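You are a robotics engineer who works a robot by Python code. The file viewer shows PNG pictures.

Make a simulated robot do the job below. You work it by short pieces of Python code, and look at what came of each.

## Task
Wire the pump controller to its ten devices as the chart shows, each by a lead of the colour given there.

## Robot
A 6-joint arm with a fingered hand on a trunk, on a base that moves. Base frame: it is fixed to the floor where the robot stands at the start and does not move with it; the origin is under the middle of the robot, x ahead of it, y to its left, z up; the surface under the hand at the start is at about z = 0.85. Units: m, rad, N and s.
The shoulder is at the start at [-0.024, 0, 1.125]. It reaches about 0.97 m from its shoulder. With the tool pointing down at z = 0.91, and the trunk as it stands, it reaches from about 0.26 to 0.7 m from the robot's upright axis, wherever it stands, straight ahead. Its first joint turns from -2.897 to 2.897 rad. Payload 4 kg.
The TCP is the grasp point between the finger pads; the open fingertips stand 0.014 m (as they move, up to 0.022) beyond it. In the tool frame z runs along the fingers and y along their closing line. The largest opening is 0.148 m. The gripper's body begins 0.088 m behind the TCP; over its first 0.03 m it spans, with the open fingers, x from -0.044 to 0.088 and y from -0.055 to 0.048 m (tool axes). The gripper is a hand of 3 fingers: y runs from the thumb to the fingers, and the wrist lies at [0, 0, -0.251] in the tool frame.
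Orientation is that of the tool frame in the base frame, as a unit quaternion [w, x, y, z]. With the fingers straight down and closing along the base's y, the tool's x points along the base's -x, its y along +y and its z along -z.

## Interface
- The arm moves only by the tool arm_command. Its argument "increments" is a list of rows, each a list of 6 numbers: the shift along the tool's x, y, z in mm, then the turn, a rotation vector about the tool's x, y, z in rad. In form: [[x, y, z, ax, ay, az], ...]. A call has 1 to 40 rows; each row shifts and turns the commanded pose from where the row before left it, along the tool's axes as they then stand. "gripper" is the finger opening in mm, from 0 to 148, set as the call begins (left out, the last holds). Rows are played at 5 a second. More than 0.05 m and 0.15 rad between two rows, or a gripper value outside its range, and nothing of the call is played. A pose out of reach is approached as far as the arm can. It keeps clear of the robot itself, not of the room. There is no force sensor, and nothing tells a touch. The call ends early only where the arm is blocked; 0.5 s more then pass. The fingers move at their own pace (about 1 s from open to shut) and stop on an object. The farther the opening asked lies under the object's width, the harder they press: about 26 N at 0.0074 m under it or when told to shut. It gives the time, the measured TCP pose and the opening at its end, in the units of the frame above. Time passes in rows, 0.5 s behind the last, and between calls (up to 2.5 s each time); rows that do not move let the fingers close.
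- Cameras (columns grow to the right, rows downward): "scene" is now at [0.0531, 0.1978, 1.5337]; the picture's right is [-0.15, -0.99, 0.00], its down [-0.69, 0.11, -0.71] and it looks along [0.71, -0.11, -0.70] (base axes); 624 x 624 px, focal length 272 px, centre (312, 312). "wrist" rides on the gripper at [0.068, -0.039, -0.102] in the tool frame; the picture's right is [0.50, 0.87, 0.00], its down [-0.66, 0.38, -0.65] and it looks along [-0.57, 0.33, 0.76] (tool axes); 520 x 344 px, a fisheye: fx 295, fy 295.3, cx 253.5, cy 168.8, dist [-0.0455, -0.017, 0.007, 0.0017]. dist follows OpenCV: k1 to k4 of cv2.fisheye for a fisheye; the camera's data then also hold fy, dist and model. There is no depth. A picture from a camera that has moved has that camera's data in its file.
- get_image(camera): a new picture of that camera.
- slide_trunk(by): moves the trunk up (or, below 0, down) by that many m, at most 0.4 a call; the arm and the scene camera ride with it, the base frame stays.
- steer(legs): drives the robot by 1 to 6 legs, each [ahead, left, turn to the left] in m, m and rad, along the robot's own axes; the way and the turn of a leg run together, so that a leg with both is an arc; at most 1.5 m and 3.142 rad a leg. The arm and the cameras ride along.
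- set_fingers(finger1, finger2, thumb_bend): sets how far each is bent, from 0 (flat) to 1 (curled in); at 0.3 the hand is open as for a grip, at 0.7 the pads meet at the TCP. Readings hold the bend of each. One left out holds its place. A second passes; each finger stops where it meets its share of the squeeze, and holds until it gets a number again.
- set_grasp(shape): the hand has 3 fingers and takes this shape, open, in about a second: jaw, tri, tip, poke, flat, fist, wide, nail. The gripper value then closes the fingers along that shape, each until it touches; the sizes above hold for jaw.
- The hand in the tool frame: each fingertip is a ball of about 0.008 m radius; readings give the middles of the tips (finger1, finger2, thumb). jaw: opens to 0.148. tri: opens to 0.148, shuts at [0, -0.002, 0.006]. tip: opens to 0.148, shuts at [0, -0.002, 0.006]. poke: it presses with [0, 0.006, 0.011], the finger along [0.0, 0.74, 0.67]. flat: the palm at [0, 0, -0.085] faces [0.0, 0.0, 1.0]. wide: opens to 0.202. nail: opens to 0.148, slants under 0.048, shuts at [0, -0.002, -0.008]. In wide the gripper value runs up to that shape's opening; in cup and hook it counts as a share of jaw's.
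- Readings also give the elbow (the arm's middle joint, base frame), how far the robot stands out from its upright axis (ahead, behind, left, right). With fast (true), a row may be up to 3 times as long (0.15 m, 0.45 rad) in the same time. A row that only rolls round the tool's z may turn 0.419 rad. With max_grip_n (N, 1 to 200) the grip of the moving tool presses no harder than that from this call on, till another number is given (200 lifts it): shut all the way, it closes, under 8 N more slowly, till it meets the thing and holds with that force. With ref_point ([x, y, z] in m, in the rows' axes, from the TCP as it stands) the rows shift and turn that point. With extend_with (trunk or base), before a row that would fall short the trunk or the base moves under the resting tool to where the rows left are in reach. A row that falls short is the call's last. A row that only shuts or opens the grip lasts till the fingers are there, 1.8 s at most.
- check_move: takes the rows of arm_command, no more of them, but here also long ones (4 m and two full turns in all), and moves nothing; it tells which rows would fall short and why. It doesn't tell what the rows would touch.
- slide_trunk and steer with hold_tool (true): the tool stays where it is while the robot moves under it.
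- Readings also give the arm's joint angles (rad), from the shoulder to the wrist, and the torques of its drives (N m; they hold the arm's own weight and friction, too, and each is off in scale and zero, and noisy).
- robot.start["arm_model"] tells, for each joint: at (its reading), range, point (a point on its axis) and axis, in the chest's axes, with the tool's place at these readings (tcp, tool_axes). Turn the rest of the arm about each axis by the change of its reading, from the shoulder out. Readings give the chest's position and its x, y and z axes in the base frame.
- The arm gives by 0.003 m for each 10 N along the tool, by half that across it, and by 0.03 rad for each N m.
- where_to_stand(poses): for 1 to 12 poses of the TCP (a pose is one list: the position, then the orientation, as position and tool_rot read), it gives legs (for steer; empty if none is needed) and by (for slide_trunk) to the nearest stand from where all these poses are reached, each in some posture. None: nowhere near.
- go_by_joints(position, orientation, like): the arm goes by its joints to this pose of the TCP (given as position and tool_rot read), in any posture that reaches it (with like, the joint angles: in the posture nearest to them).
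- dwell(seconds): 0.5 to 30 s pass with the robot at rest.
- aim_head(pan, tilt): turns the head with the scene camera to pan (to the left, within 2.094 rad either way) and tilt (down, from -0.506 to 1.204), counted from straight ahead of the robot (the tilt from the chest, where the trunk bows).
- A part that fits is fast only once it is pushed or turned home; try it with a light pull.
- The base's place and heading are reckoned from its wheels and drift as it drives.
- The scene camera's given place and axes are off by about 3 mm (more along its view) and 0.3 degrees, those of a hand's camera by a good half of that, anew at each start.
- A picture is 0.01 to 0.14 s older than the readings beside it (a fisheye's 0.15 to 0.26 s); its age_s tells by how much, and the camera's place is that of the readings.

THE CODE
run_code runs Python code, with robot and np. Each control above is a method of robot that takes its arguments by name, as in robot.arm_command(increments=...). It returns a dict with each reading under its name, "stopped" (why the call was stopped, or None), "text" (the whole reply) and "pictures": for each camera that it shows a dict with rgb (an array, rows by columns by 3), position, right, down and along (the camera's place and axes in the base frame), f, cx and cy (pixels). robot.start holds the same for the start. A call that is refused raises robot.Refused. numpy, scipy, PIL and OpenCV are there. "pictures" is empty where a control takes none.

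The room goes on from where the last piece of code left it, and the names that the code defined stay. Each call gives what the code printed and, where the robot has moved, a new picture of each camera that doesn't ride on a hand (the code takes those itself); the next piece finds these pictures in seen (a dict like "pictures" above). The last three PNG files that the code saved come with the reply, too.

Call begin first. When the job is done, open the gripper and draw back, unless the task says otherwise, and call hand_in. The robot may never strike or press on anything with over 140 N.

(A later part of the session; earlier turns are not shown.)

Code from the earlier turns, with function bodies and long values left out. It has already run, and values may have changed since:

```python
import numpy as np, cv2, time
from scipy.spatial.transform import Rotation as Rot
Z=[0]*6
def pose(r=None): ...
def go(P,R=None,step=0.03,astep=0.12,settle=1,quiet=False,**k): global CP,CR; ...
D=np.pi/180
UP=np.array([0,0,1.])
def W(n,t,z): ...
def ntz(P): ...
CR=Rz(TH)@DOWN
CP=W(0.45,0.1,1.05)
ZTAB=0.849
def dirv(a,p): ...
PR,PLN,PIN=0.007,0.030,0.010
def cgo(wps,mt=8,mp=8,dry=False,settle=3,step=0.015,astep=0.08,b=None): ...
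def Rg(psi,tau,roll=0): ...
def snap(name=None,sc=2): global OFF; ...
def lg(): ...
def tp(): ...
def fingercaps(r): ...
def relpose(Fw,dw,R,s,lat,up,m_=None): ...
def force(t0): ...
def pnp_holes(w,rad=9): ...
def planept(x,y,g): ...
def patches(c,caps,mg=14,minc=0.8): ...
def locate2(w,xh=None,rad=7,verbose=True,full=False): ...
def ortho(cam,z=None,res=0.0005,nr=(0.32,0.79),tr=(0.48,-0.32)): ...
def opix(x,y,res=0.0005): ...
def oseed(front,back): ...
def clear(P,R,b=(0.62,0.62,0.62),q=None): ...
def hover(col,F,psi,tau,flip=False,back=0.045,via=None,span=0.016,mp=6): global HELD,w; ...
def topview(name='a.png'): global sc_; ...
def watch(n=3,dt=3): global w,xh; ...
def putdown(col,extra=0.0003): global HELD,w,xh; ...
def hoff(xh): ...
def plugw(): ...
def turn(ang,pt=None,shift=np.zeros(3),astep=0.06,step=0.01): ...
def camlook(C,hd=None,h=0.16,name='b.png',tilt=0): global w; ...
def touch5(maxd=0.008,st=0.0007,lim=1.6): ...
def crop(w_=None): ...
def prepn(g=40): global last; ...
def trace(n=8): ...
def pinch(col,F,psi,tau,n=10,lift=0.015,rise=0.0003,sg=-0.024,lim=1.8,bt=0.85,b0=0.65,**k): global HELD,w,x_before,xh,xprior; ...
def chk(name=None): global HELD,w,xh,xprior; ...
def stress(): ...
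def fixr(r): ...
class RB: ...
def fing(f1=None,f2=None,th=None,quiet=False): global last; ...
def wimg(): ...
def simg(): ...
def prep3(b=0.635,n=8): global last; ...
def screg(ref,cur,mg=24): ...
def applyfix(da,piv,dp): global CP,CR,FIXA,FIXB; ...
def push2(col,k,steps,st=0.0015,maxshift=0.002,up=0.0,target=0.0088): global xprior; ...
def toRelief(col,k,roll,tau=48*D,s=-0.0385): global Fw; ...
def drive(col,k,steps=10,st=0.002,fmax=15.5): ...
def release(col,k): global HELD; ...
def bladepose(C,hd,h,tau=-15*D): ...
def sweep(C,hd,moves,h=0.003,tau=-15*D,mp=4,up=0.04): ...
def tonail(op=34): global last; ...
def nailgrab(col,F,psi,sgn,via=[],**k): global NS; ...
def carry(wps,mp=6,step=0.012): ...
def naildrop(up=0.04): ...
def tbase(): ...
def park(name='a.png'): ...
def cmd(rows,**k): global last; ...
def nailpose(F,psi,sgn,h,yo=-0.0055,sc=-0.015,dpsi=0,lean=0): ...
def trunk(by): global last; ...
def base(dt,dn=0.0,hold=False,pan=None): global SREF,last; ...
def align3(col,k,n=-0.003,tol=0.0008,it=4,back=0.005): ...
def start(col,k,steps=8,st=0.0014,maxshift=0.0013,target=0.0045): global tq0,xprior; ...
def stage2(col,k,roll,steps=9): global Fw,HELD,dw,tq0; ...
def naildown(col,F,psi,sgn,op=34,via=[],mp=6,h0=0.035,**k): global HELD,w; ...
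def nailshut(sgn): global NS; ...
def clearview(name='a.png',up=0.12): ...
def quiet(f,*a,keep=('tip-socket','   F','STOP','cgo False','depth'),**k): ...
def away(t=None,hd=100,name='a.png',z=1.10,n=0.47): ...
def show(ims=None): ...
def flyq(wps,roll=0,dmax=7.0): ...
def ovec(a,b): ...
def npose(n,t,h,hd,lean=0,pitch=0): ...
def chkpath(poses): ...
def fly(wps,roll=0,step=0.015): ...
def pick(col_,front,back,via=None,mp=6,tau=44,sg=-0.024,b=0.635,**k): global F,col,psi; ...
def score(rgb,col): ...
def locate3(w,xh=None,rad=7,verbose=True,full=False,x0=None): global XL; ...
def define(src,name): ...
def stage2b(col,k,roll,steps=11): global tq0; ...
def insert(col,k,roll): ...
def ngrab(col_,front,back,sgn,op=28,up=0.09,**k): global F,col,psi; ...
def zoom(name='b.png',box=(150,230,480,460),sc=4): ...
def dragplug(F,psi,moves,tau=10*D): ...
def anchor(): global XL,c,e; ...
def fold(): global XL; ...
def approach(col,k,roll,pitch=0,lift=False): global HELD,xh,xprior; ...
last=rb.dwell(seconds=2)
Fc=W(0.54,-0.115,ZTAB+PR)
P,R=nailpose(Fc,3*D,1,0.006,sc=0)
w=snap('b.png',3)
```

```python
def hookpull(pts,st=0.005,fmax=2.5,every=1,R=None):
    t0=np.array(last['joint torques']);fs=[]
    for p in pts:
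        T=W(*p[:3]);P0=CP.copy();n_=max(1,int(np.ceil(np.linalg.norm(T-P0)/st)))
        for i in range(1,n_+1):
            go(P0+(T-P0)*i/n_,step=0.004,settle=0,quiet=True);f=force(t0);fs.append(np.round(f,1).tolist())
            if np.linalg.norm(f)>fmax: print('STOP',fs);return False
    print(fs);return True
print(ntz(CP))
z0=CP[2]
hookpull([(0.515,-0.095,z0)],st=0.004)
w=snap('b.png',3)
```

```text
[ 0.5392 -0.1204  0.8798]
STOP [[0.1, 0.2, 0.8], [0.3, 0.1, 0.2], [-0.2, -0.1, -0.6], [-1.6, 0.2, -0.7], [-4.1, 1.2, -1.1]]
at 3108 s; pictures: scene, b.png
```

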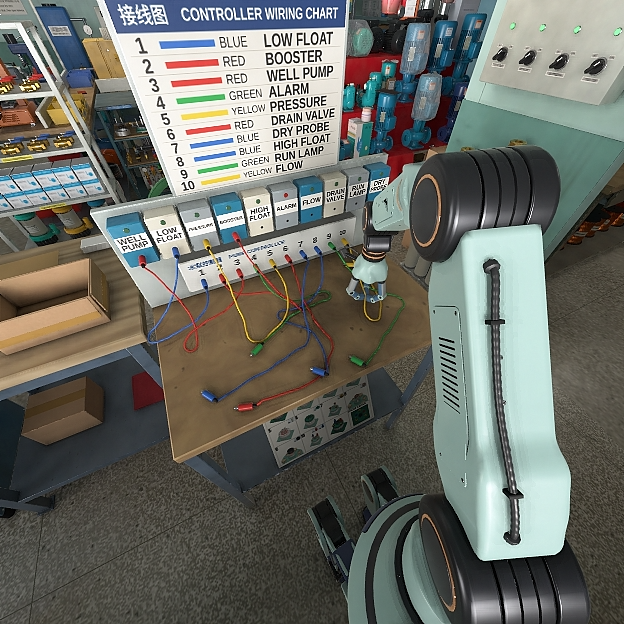

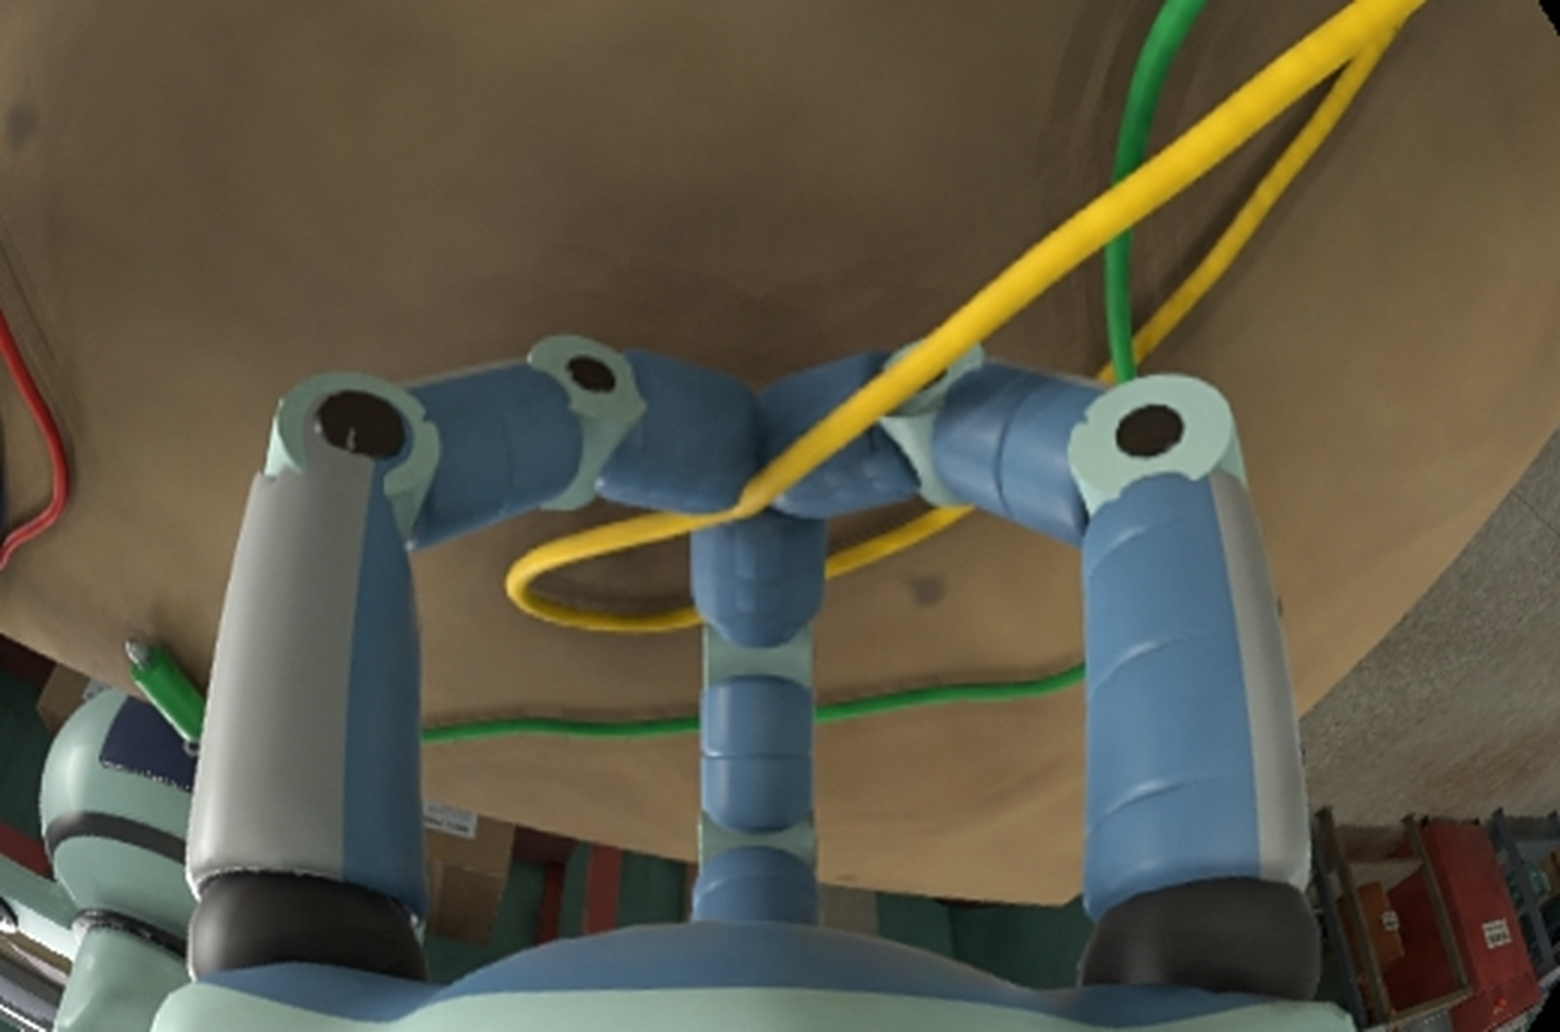

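```python
go(W(0.542,-0.118,z0),step=0.005,settle=0,quiet=True)
go(W(0.542,-0.118,0.8535),step=0.005,settle=1,quiet=True)
cmd([Z]*5,gripper=34,max_grip_n=10);snap('a.png',3)
hookpull([(0.545,-0.075,0.8535)],st=0.006)
w=snap('b.png',3);lg()
```

```text
[[-0.3, 0.2, 1.1], [-0.1, -0.1, 0.2], [-0.0, -0.2, 0.2], [-0.3, 0.2, 0.5], [0.2, 0.2, 0.2], [-0.3, 0.0, -0.1], [-0.0, 0.2, -0.3], [-0.1, 0.4, -0.5]]
   3118.5 [0.66, 0.65, 0.54] [[20.5, 11.6, -7.8], [-22.1, 12.7, -8.0], [-0.5, -25.4, -8.6]] [0.09, -20.47, 0.51, -6.52, 0.11, 0.07, 0.01]
at 3119 s; pictures: scene, a.png, b.png
```

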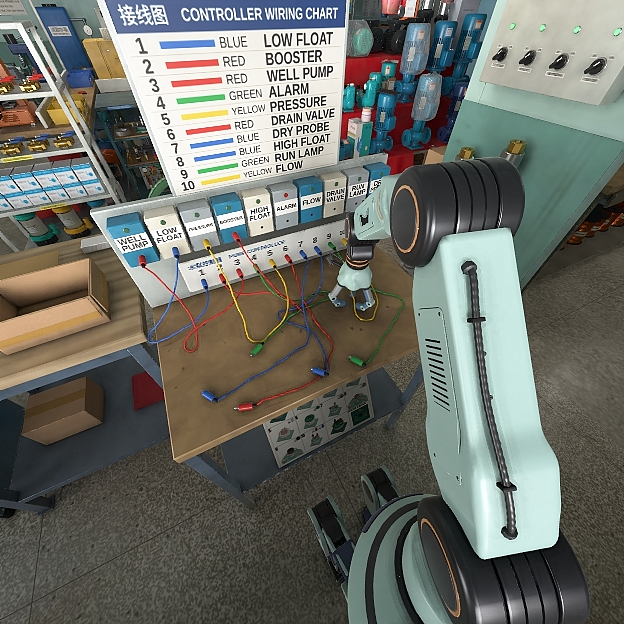

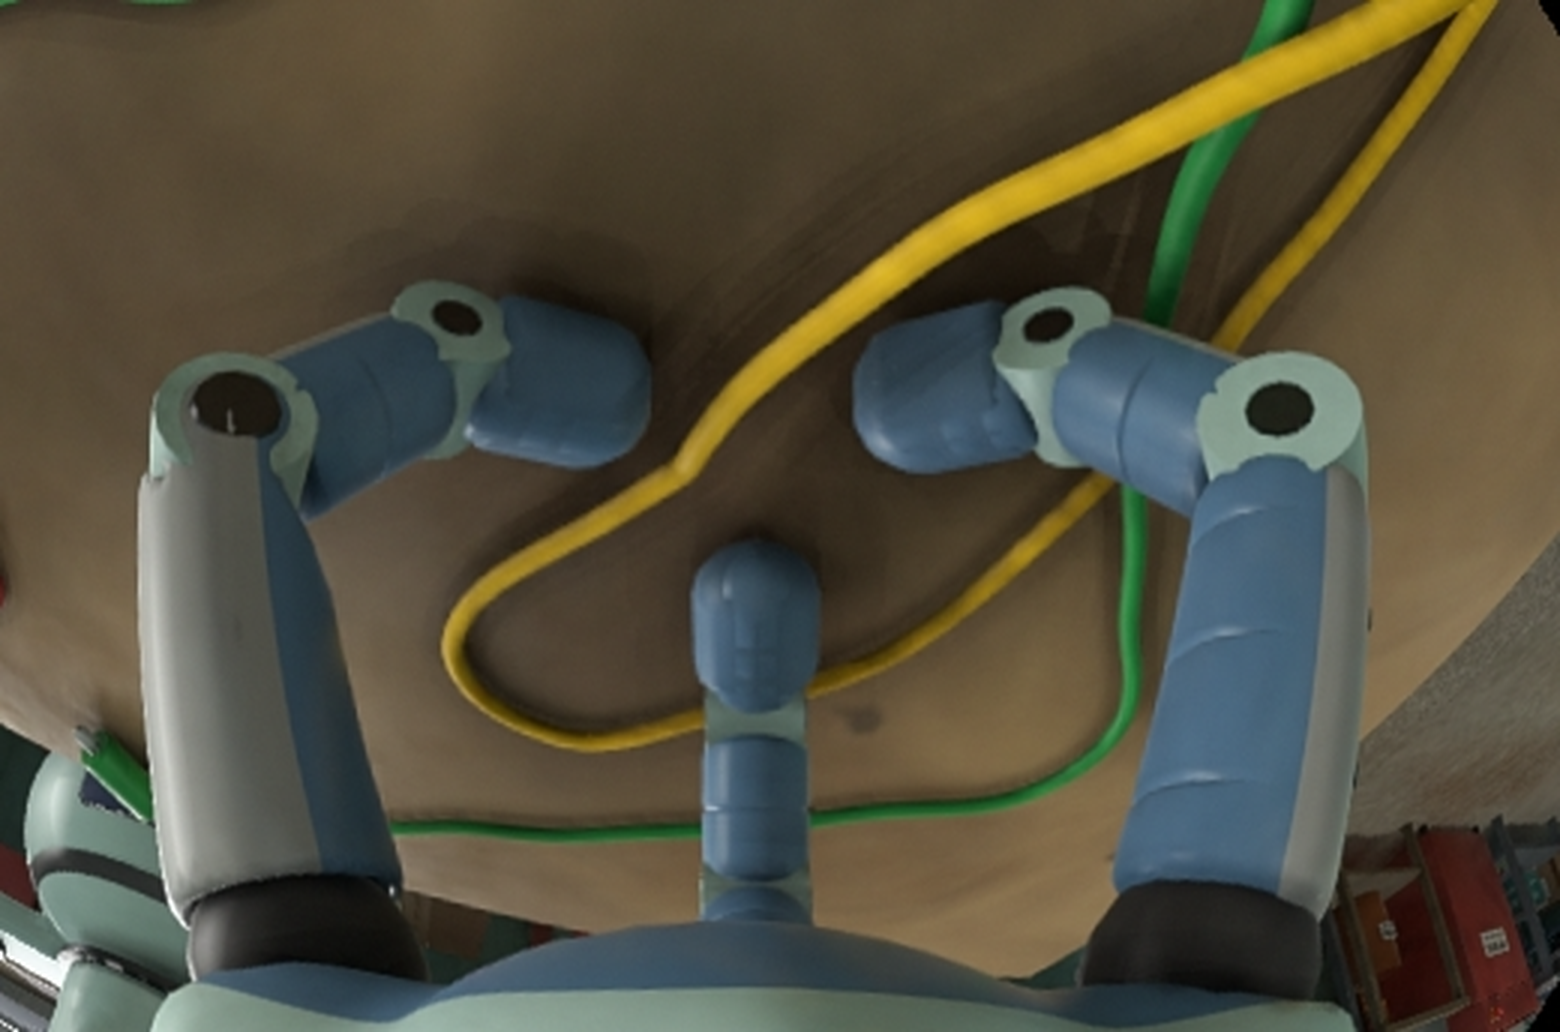

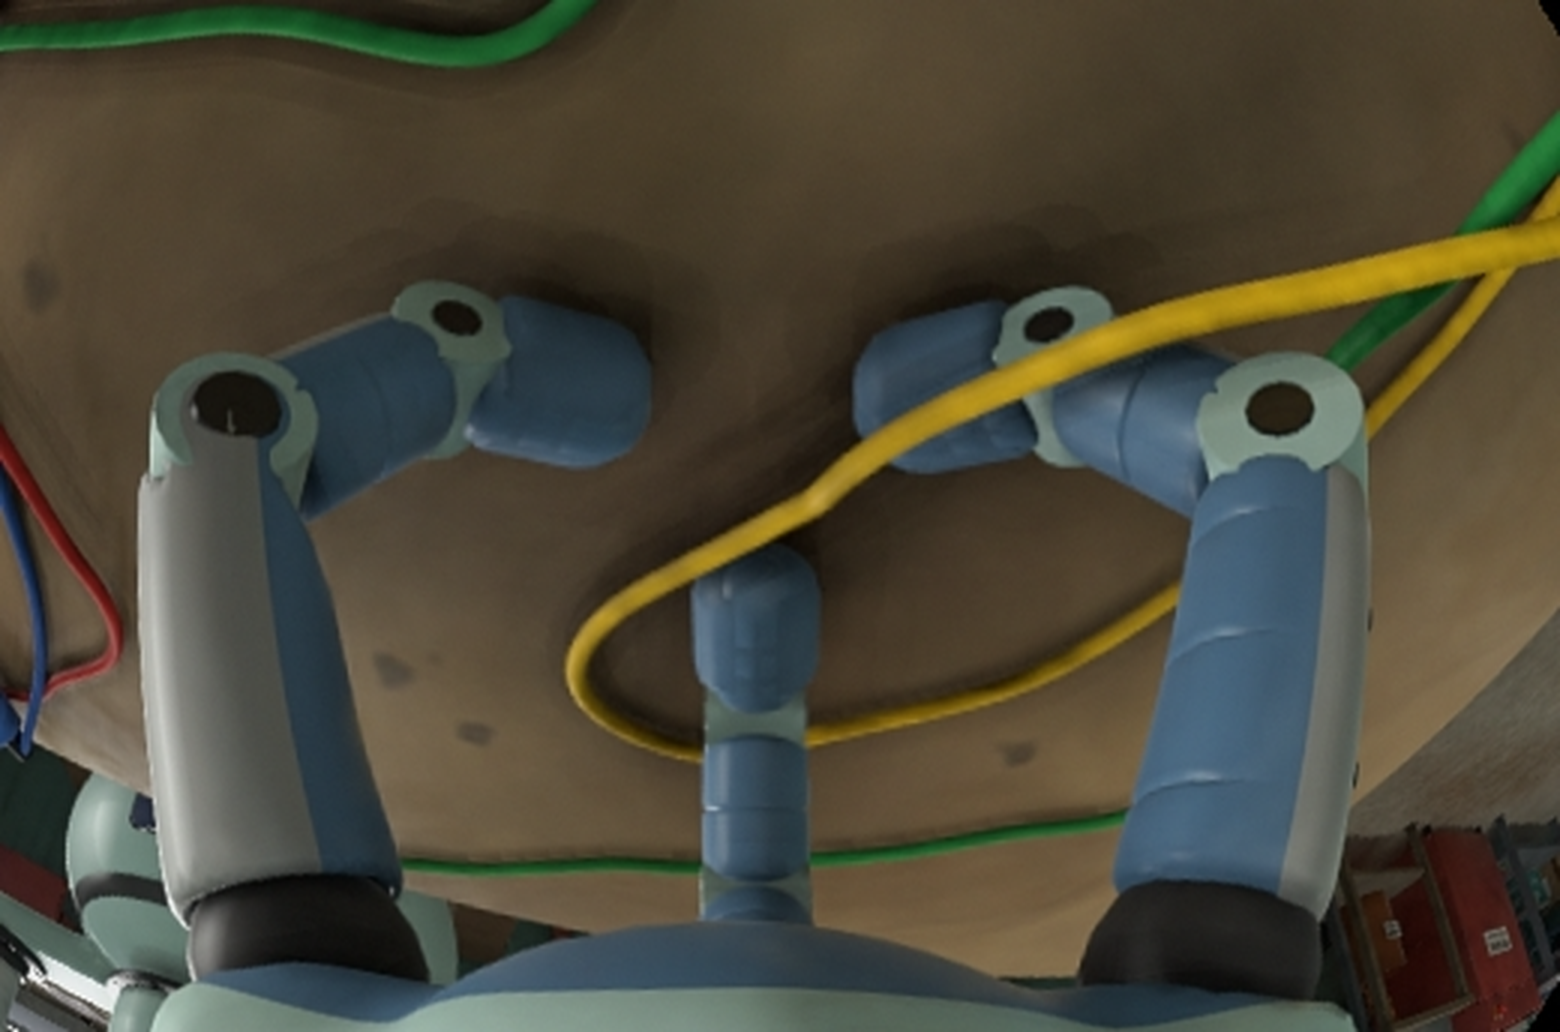

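```python
hookpull([(0.525,-0.045,0.8545),(0.49,-0.02,0.8555)],st=0.008,fmax=3)
w=snap('b.png',3);lg();topview('a.png')
```

```text
STOP [[0.2, 0.1, 0.6], [-0.2, 0.1, -0.2], [-0.2, -0.1, -0.6], [0.1, -0.0, -1.0], [-0.0, 0.3, -1.4], [0.1, -0.3, -0.8], [0.2, 0.1, -2.6], [-0.1, 0.1, -2.6], [-0.7, 0.4, -2.3], [-1.4, 1.3, -4.0]]
   3126.8 [0.65, 0.66, 0.54] [[22.1, 12.3, -8.3], [-21.2, 13.2, -9.3], [-0.5, -25.4, -8.6]] [-0.43, -17.87, 0.32, -4.84, 0.26, 0.52, 0.0]
at 3127 s; pictures: scene, b.png, a.png
```

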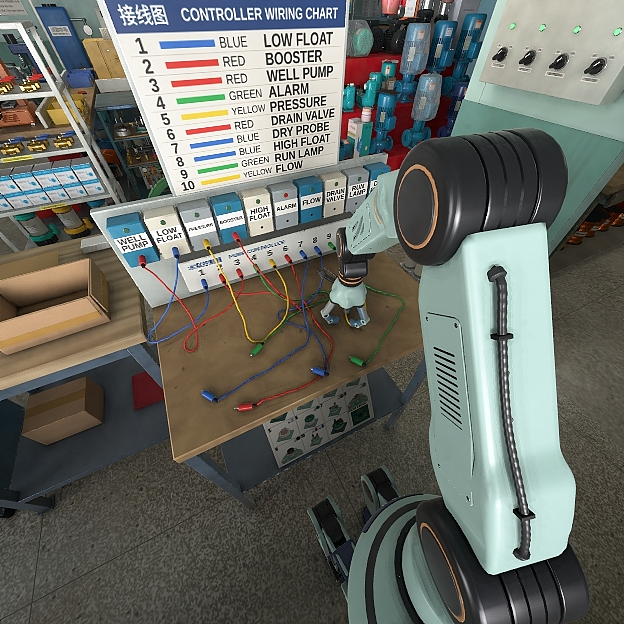

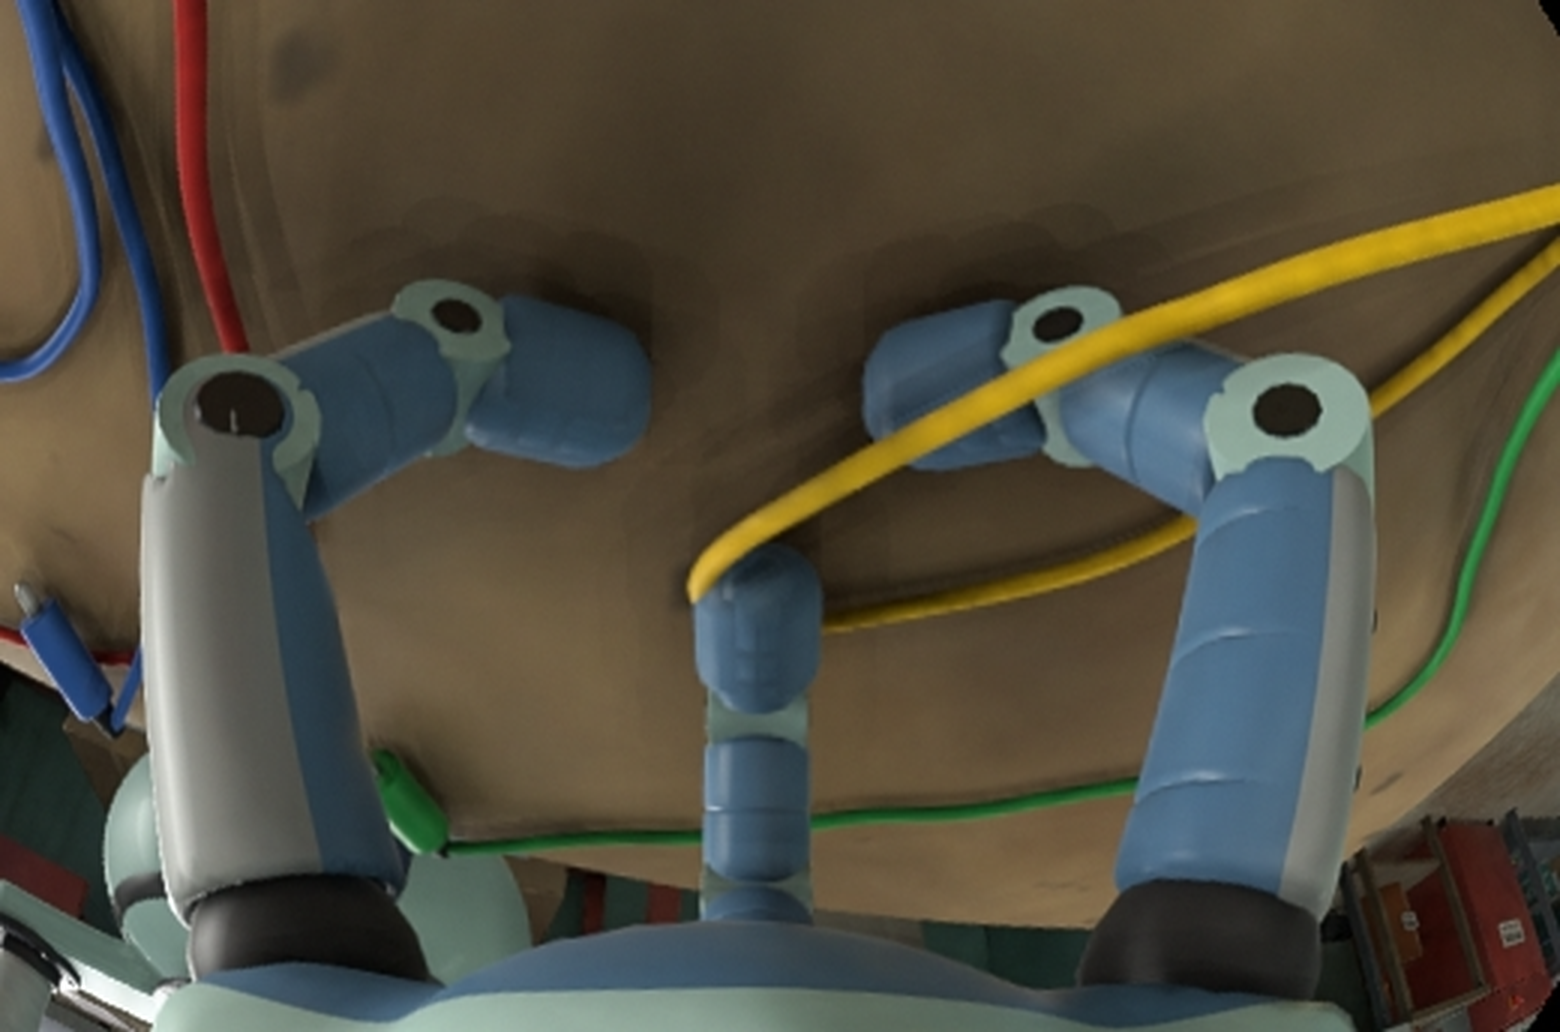

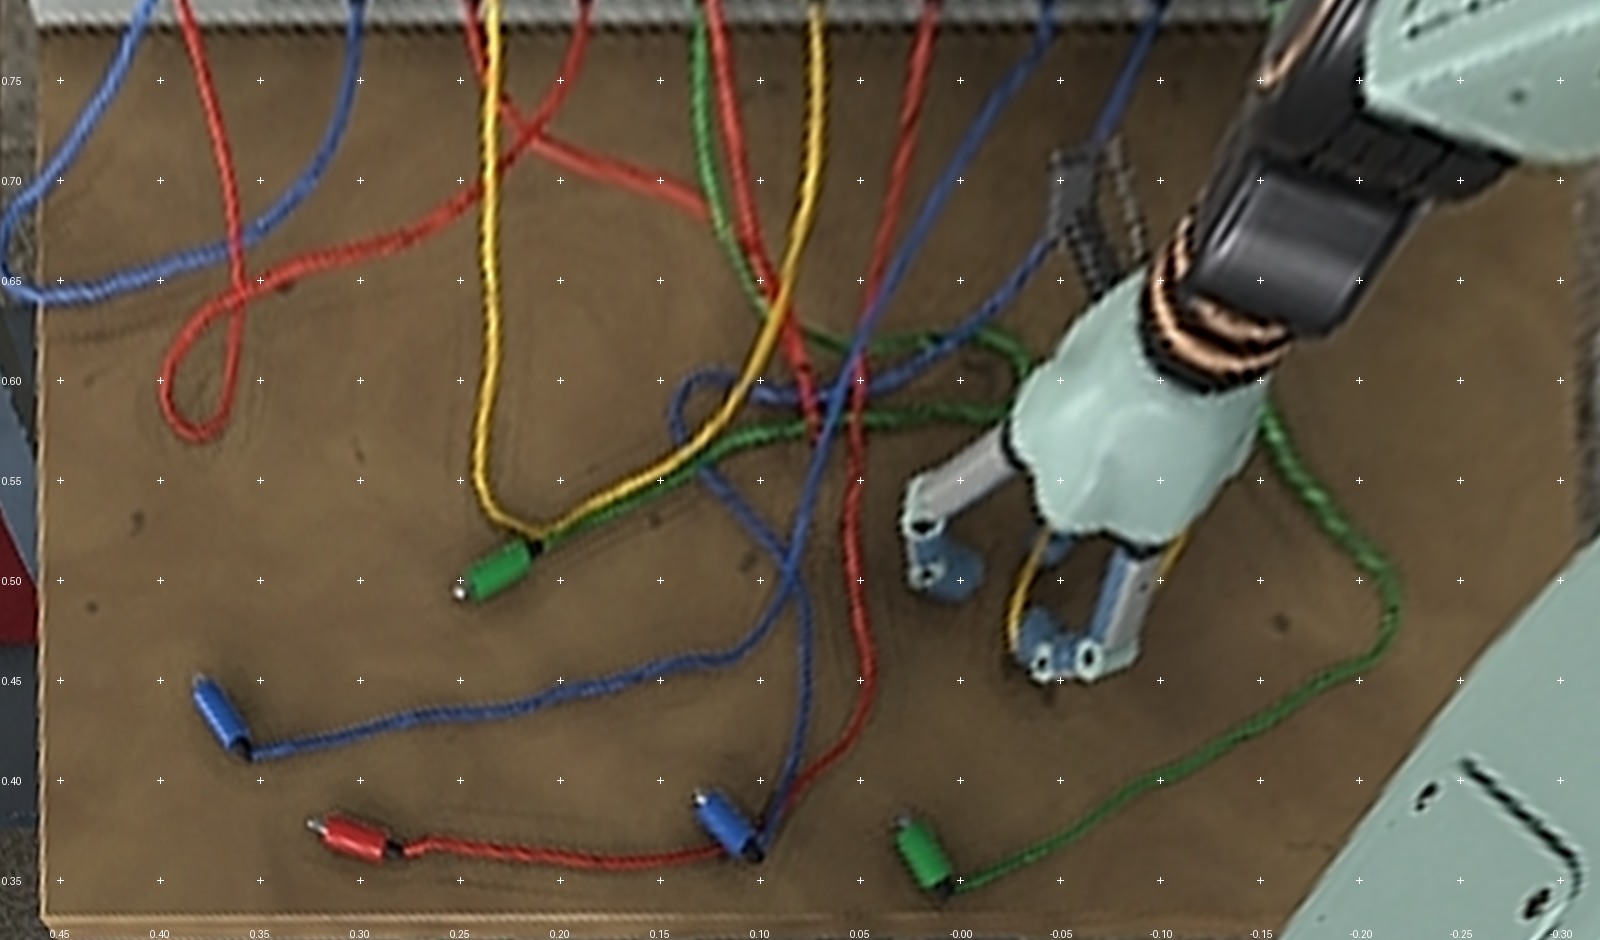

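```python
go(CP+0.003*UP,settle=1,quiet=True);print(force(np.array([-0.43,-17.87,0.32,-4.84,0.26,0.52,0.0])),pose()[0][2])
z1=CP[2]
hookpull([(0.465,-0.005,z1+0.001),(0.43,0.0,z1+0.002)],st=0.008,fmax=3.5)
w=snap('b.png',3);lg();topview('a.png')
```

```text
[ 0.2 -0.5  0.1] 0.8567000000000005
STOP [[1.1, -0.3, -0.5], [0.1, 0.3, 0.0], [-0.9, 1.3, -2.8], [-2.9, 1.9, -2.4]]
   3132.0 [0.65, 0.66, 0.54] [[22.4, 13.7, -7.7], [-21.0, 13.0, -8.2], [-0.5, -25.4, -8.6]] [-0.65, -16.25, 0.08, -2.79, 0.38, 1.26, -0.04]
at 3133 s; pictures: scene, b.png, a.png
```

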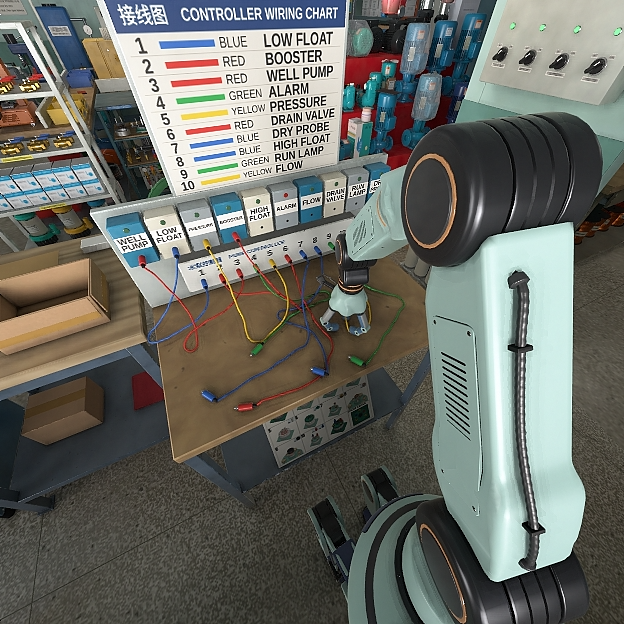

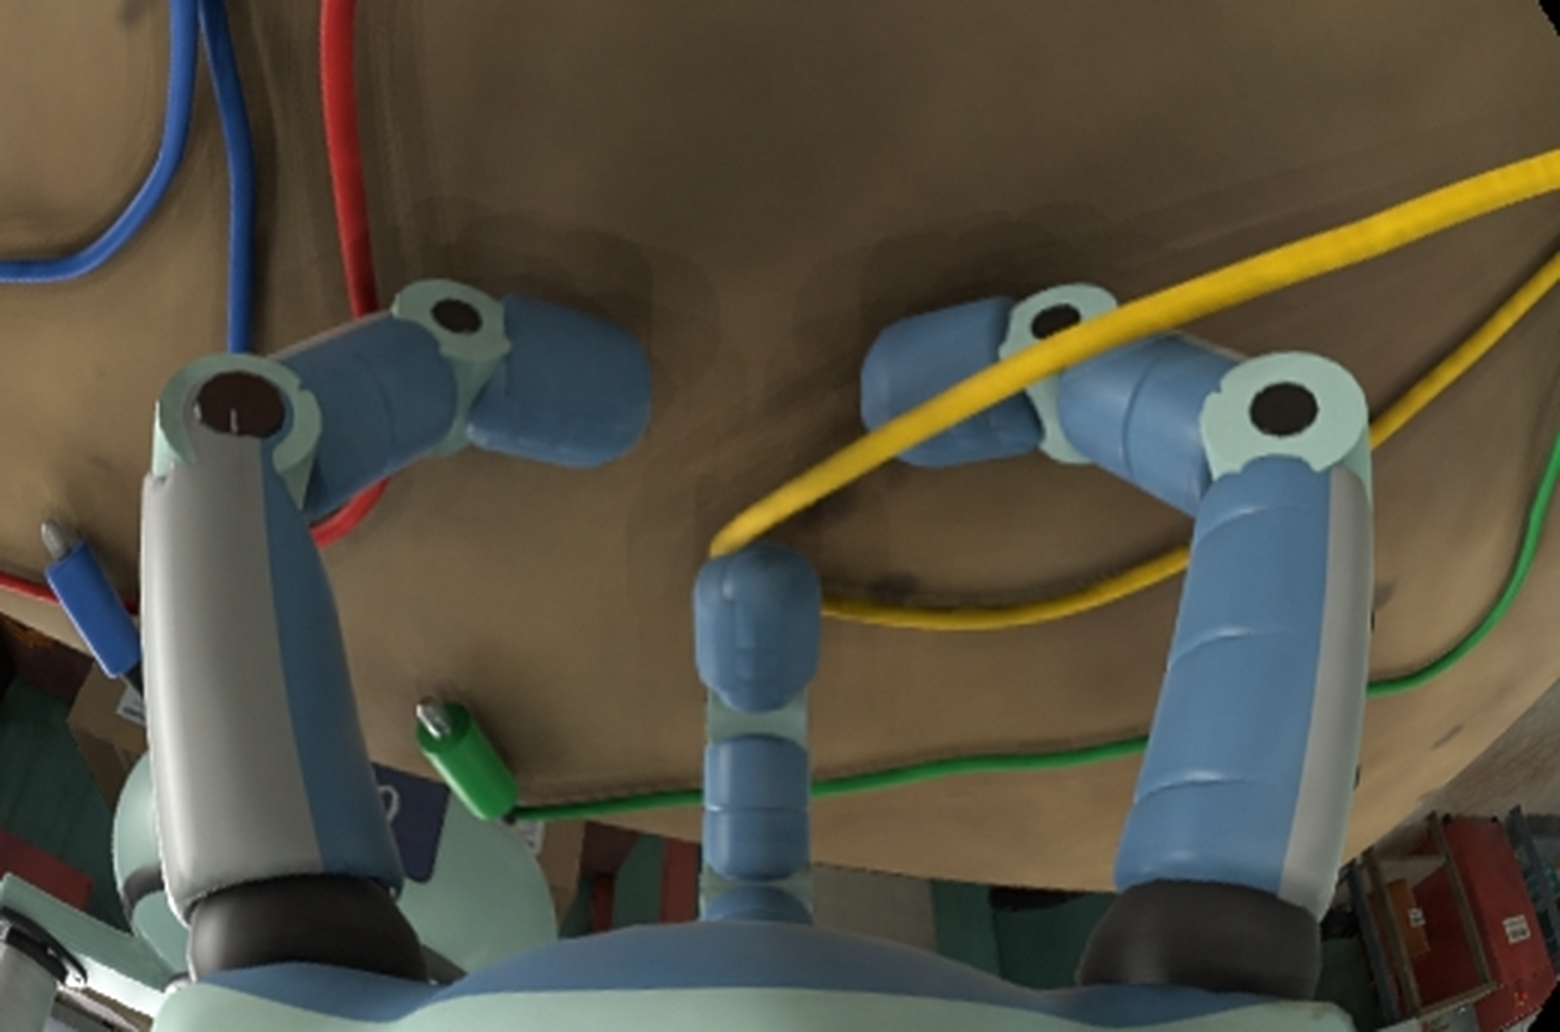

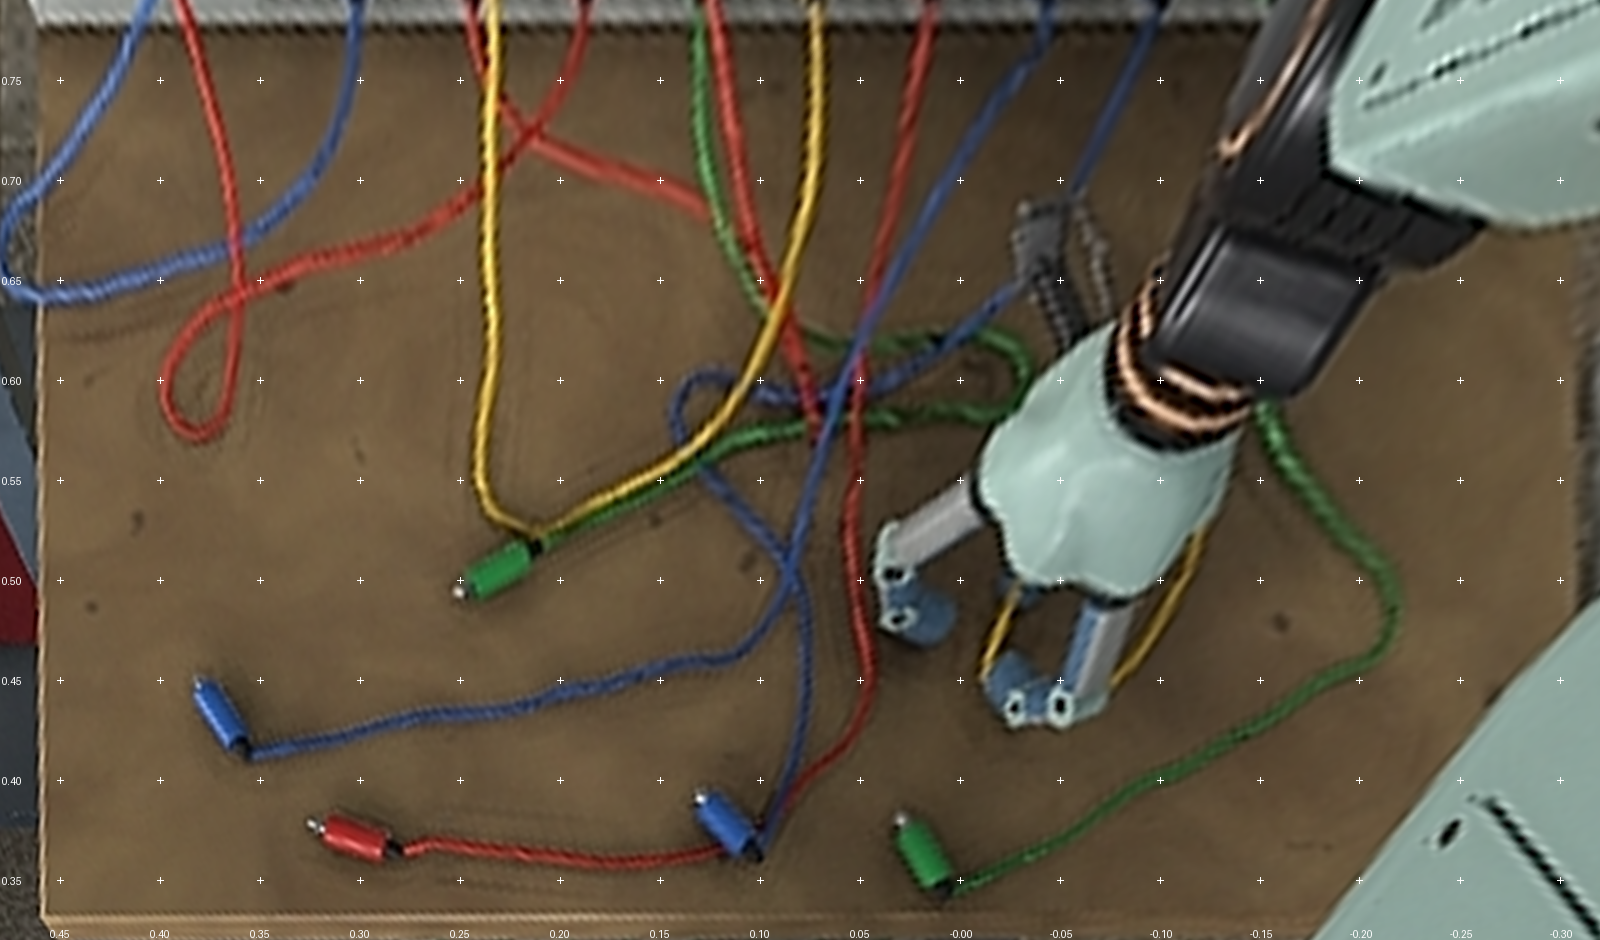

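```python
go(CP+W(0.005,-0.003,0.003),step=0.003,settle=0,quiet=True);go(CP+0.015*UP,step=0.004,settle=2,quiet=True);lg()
w=snap('b.png',3);topview('a.png')
```

```text
3135.3 [0.65, 0.65, 0.54] [[22.1, 12.9, -8.3], [-21.4, 13.2, -7.1], [-0.5, -25.4, -8.6]] [0.01, -16.88, 0.33, -5.6, 0.12, 0.13, 0.01]
at 3136 s; pictures: scene, b.png, a.png
```

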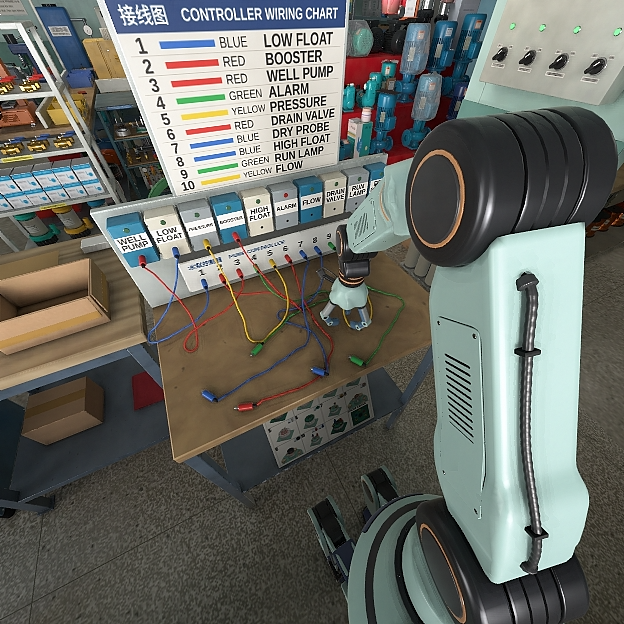

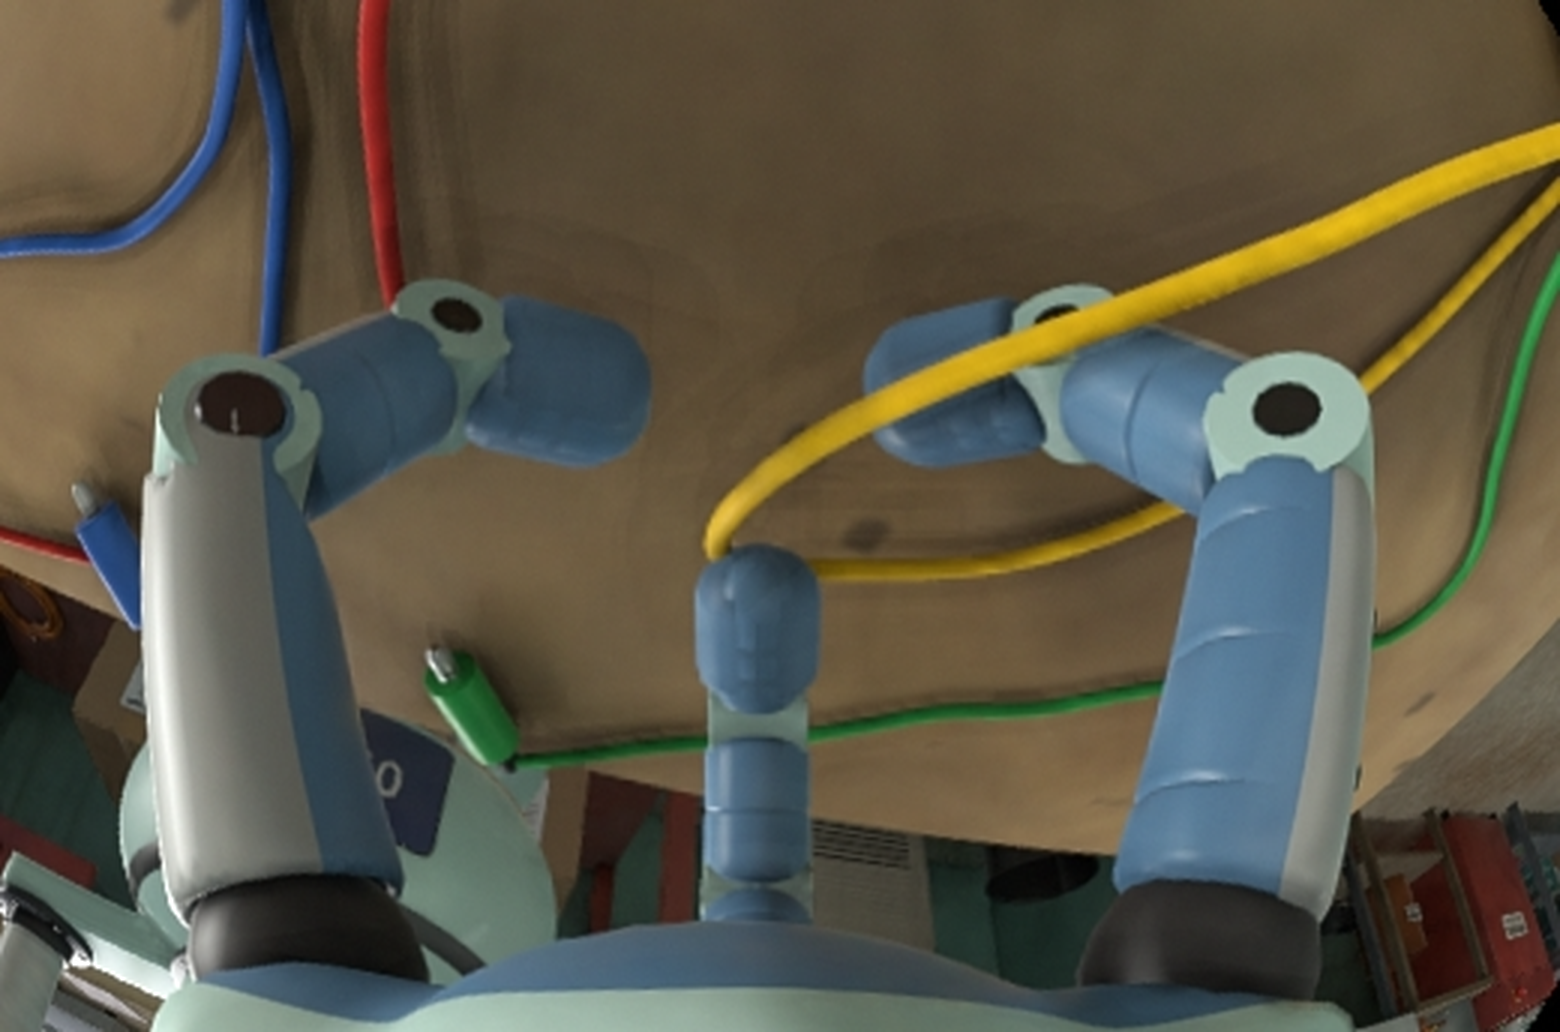

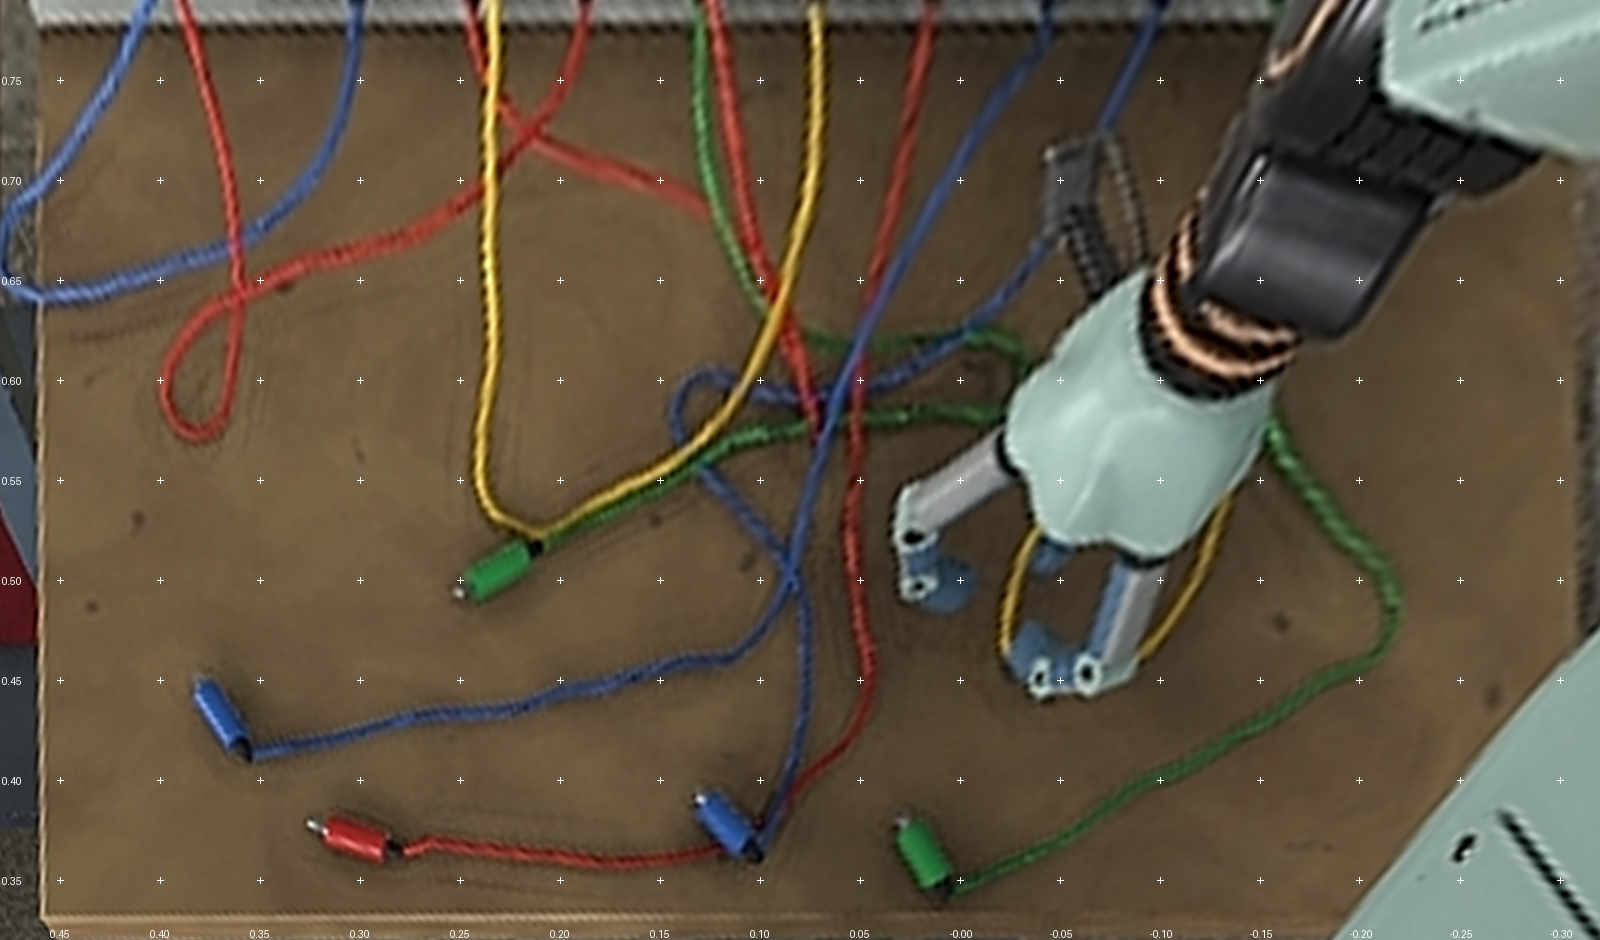

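```python
Rt=Rot.from_rotvec(np.cross(-UP,dirv(140*D,0))*25*D).as_matrix()@CR
print(ntz(Rt[:,2]))
pf=np.array([0.022,0.013,-0.008]);Pf=CP+CR@pf
cgo([(Pf+0.012*UP-Rt@pf,Rt)],mt=3,mp=6,settle=1,step=0.005,astep=0.05,b=(0.6,0.6,0.6))
p=ntz(CP);print(p)
hookpull([(p[0]-0.02,p[1]+0.03,p[2]+0.003),(p[0]-0.045,p[1]+0.06,p[2]+0.005)],st=0.008,fmax=3.5)
w=snap('b.png',3);topview('a.png')
```

```text
[-0.2632  0.3307 -0.9063]
cgo True 9 rows dip 0 err 0.0000 jump 0.07 table 25.4 dip panel 97.0 cam-plug6 j6 0.84..1.33 qend [0.36 0.53 0.   1.5  0.29 1.33 1.22]
at ntz [ 0.4754 -0.0099  0.8978] err [-0.3  1.1 -2.6] [-0.6 -0.7  3.9] j [0.354, 0.529, 0.0, 1.511, 0.286, 1.323, 1.225]
[ 0.4755 -0.011   0.9004]
[[-0.2, -0.2, 0.8], [-0.4, -0.2, 0.3], [-0.2, -0.2, 0.7], [-0.4, 0.1, -0.2], [-0.5, -0.3, -0.1], [-0.6, 0.2, -0.3], [-0.4, 0.5, -1.3], [-0.5, 0.4, -1.4], [-0.7, 0.6, -1.7], [-0.5, 0.5, -1.6]]
at 3146 s; pictures: scene, b.png, a.png
```

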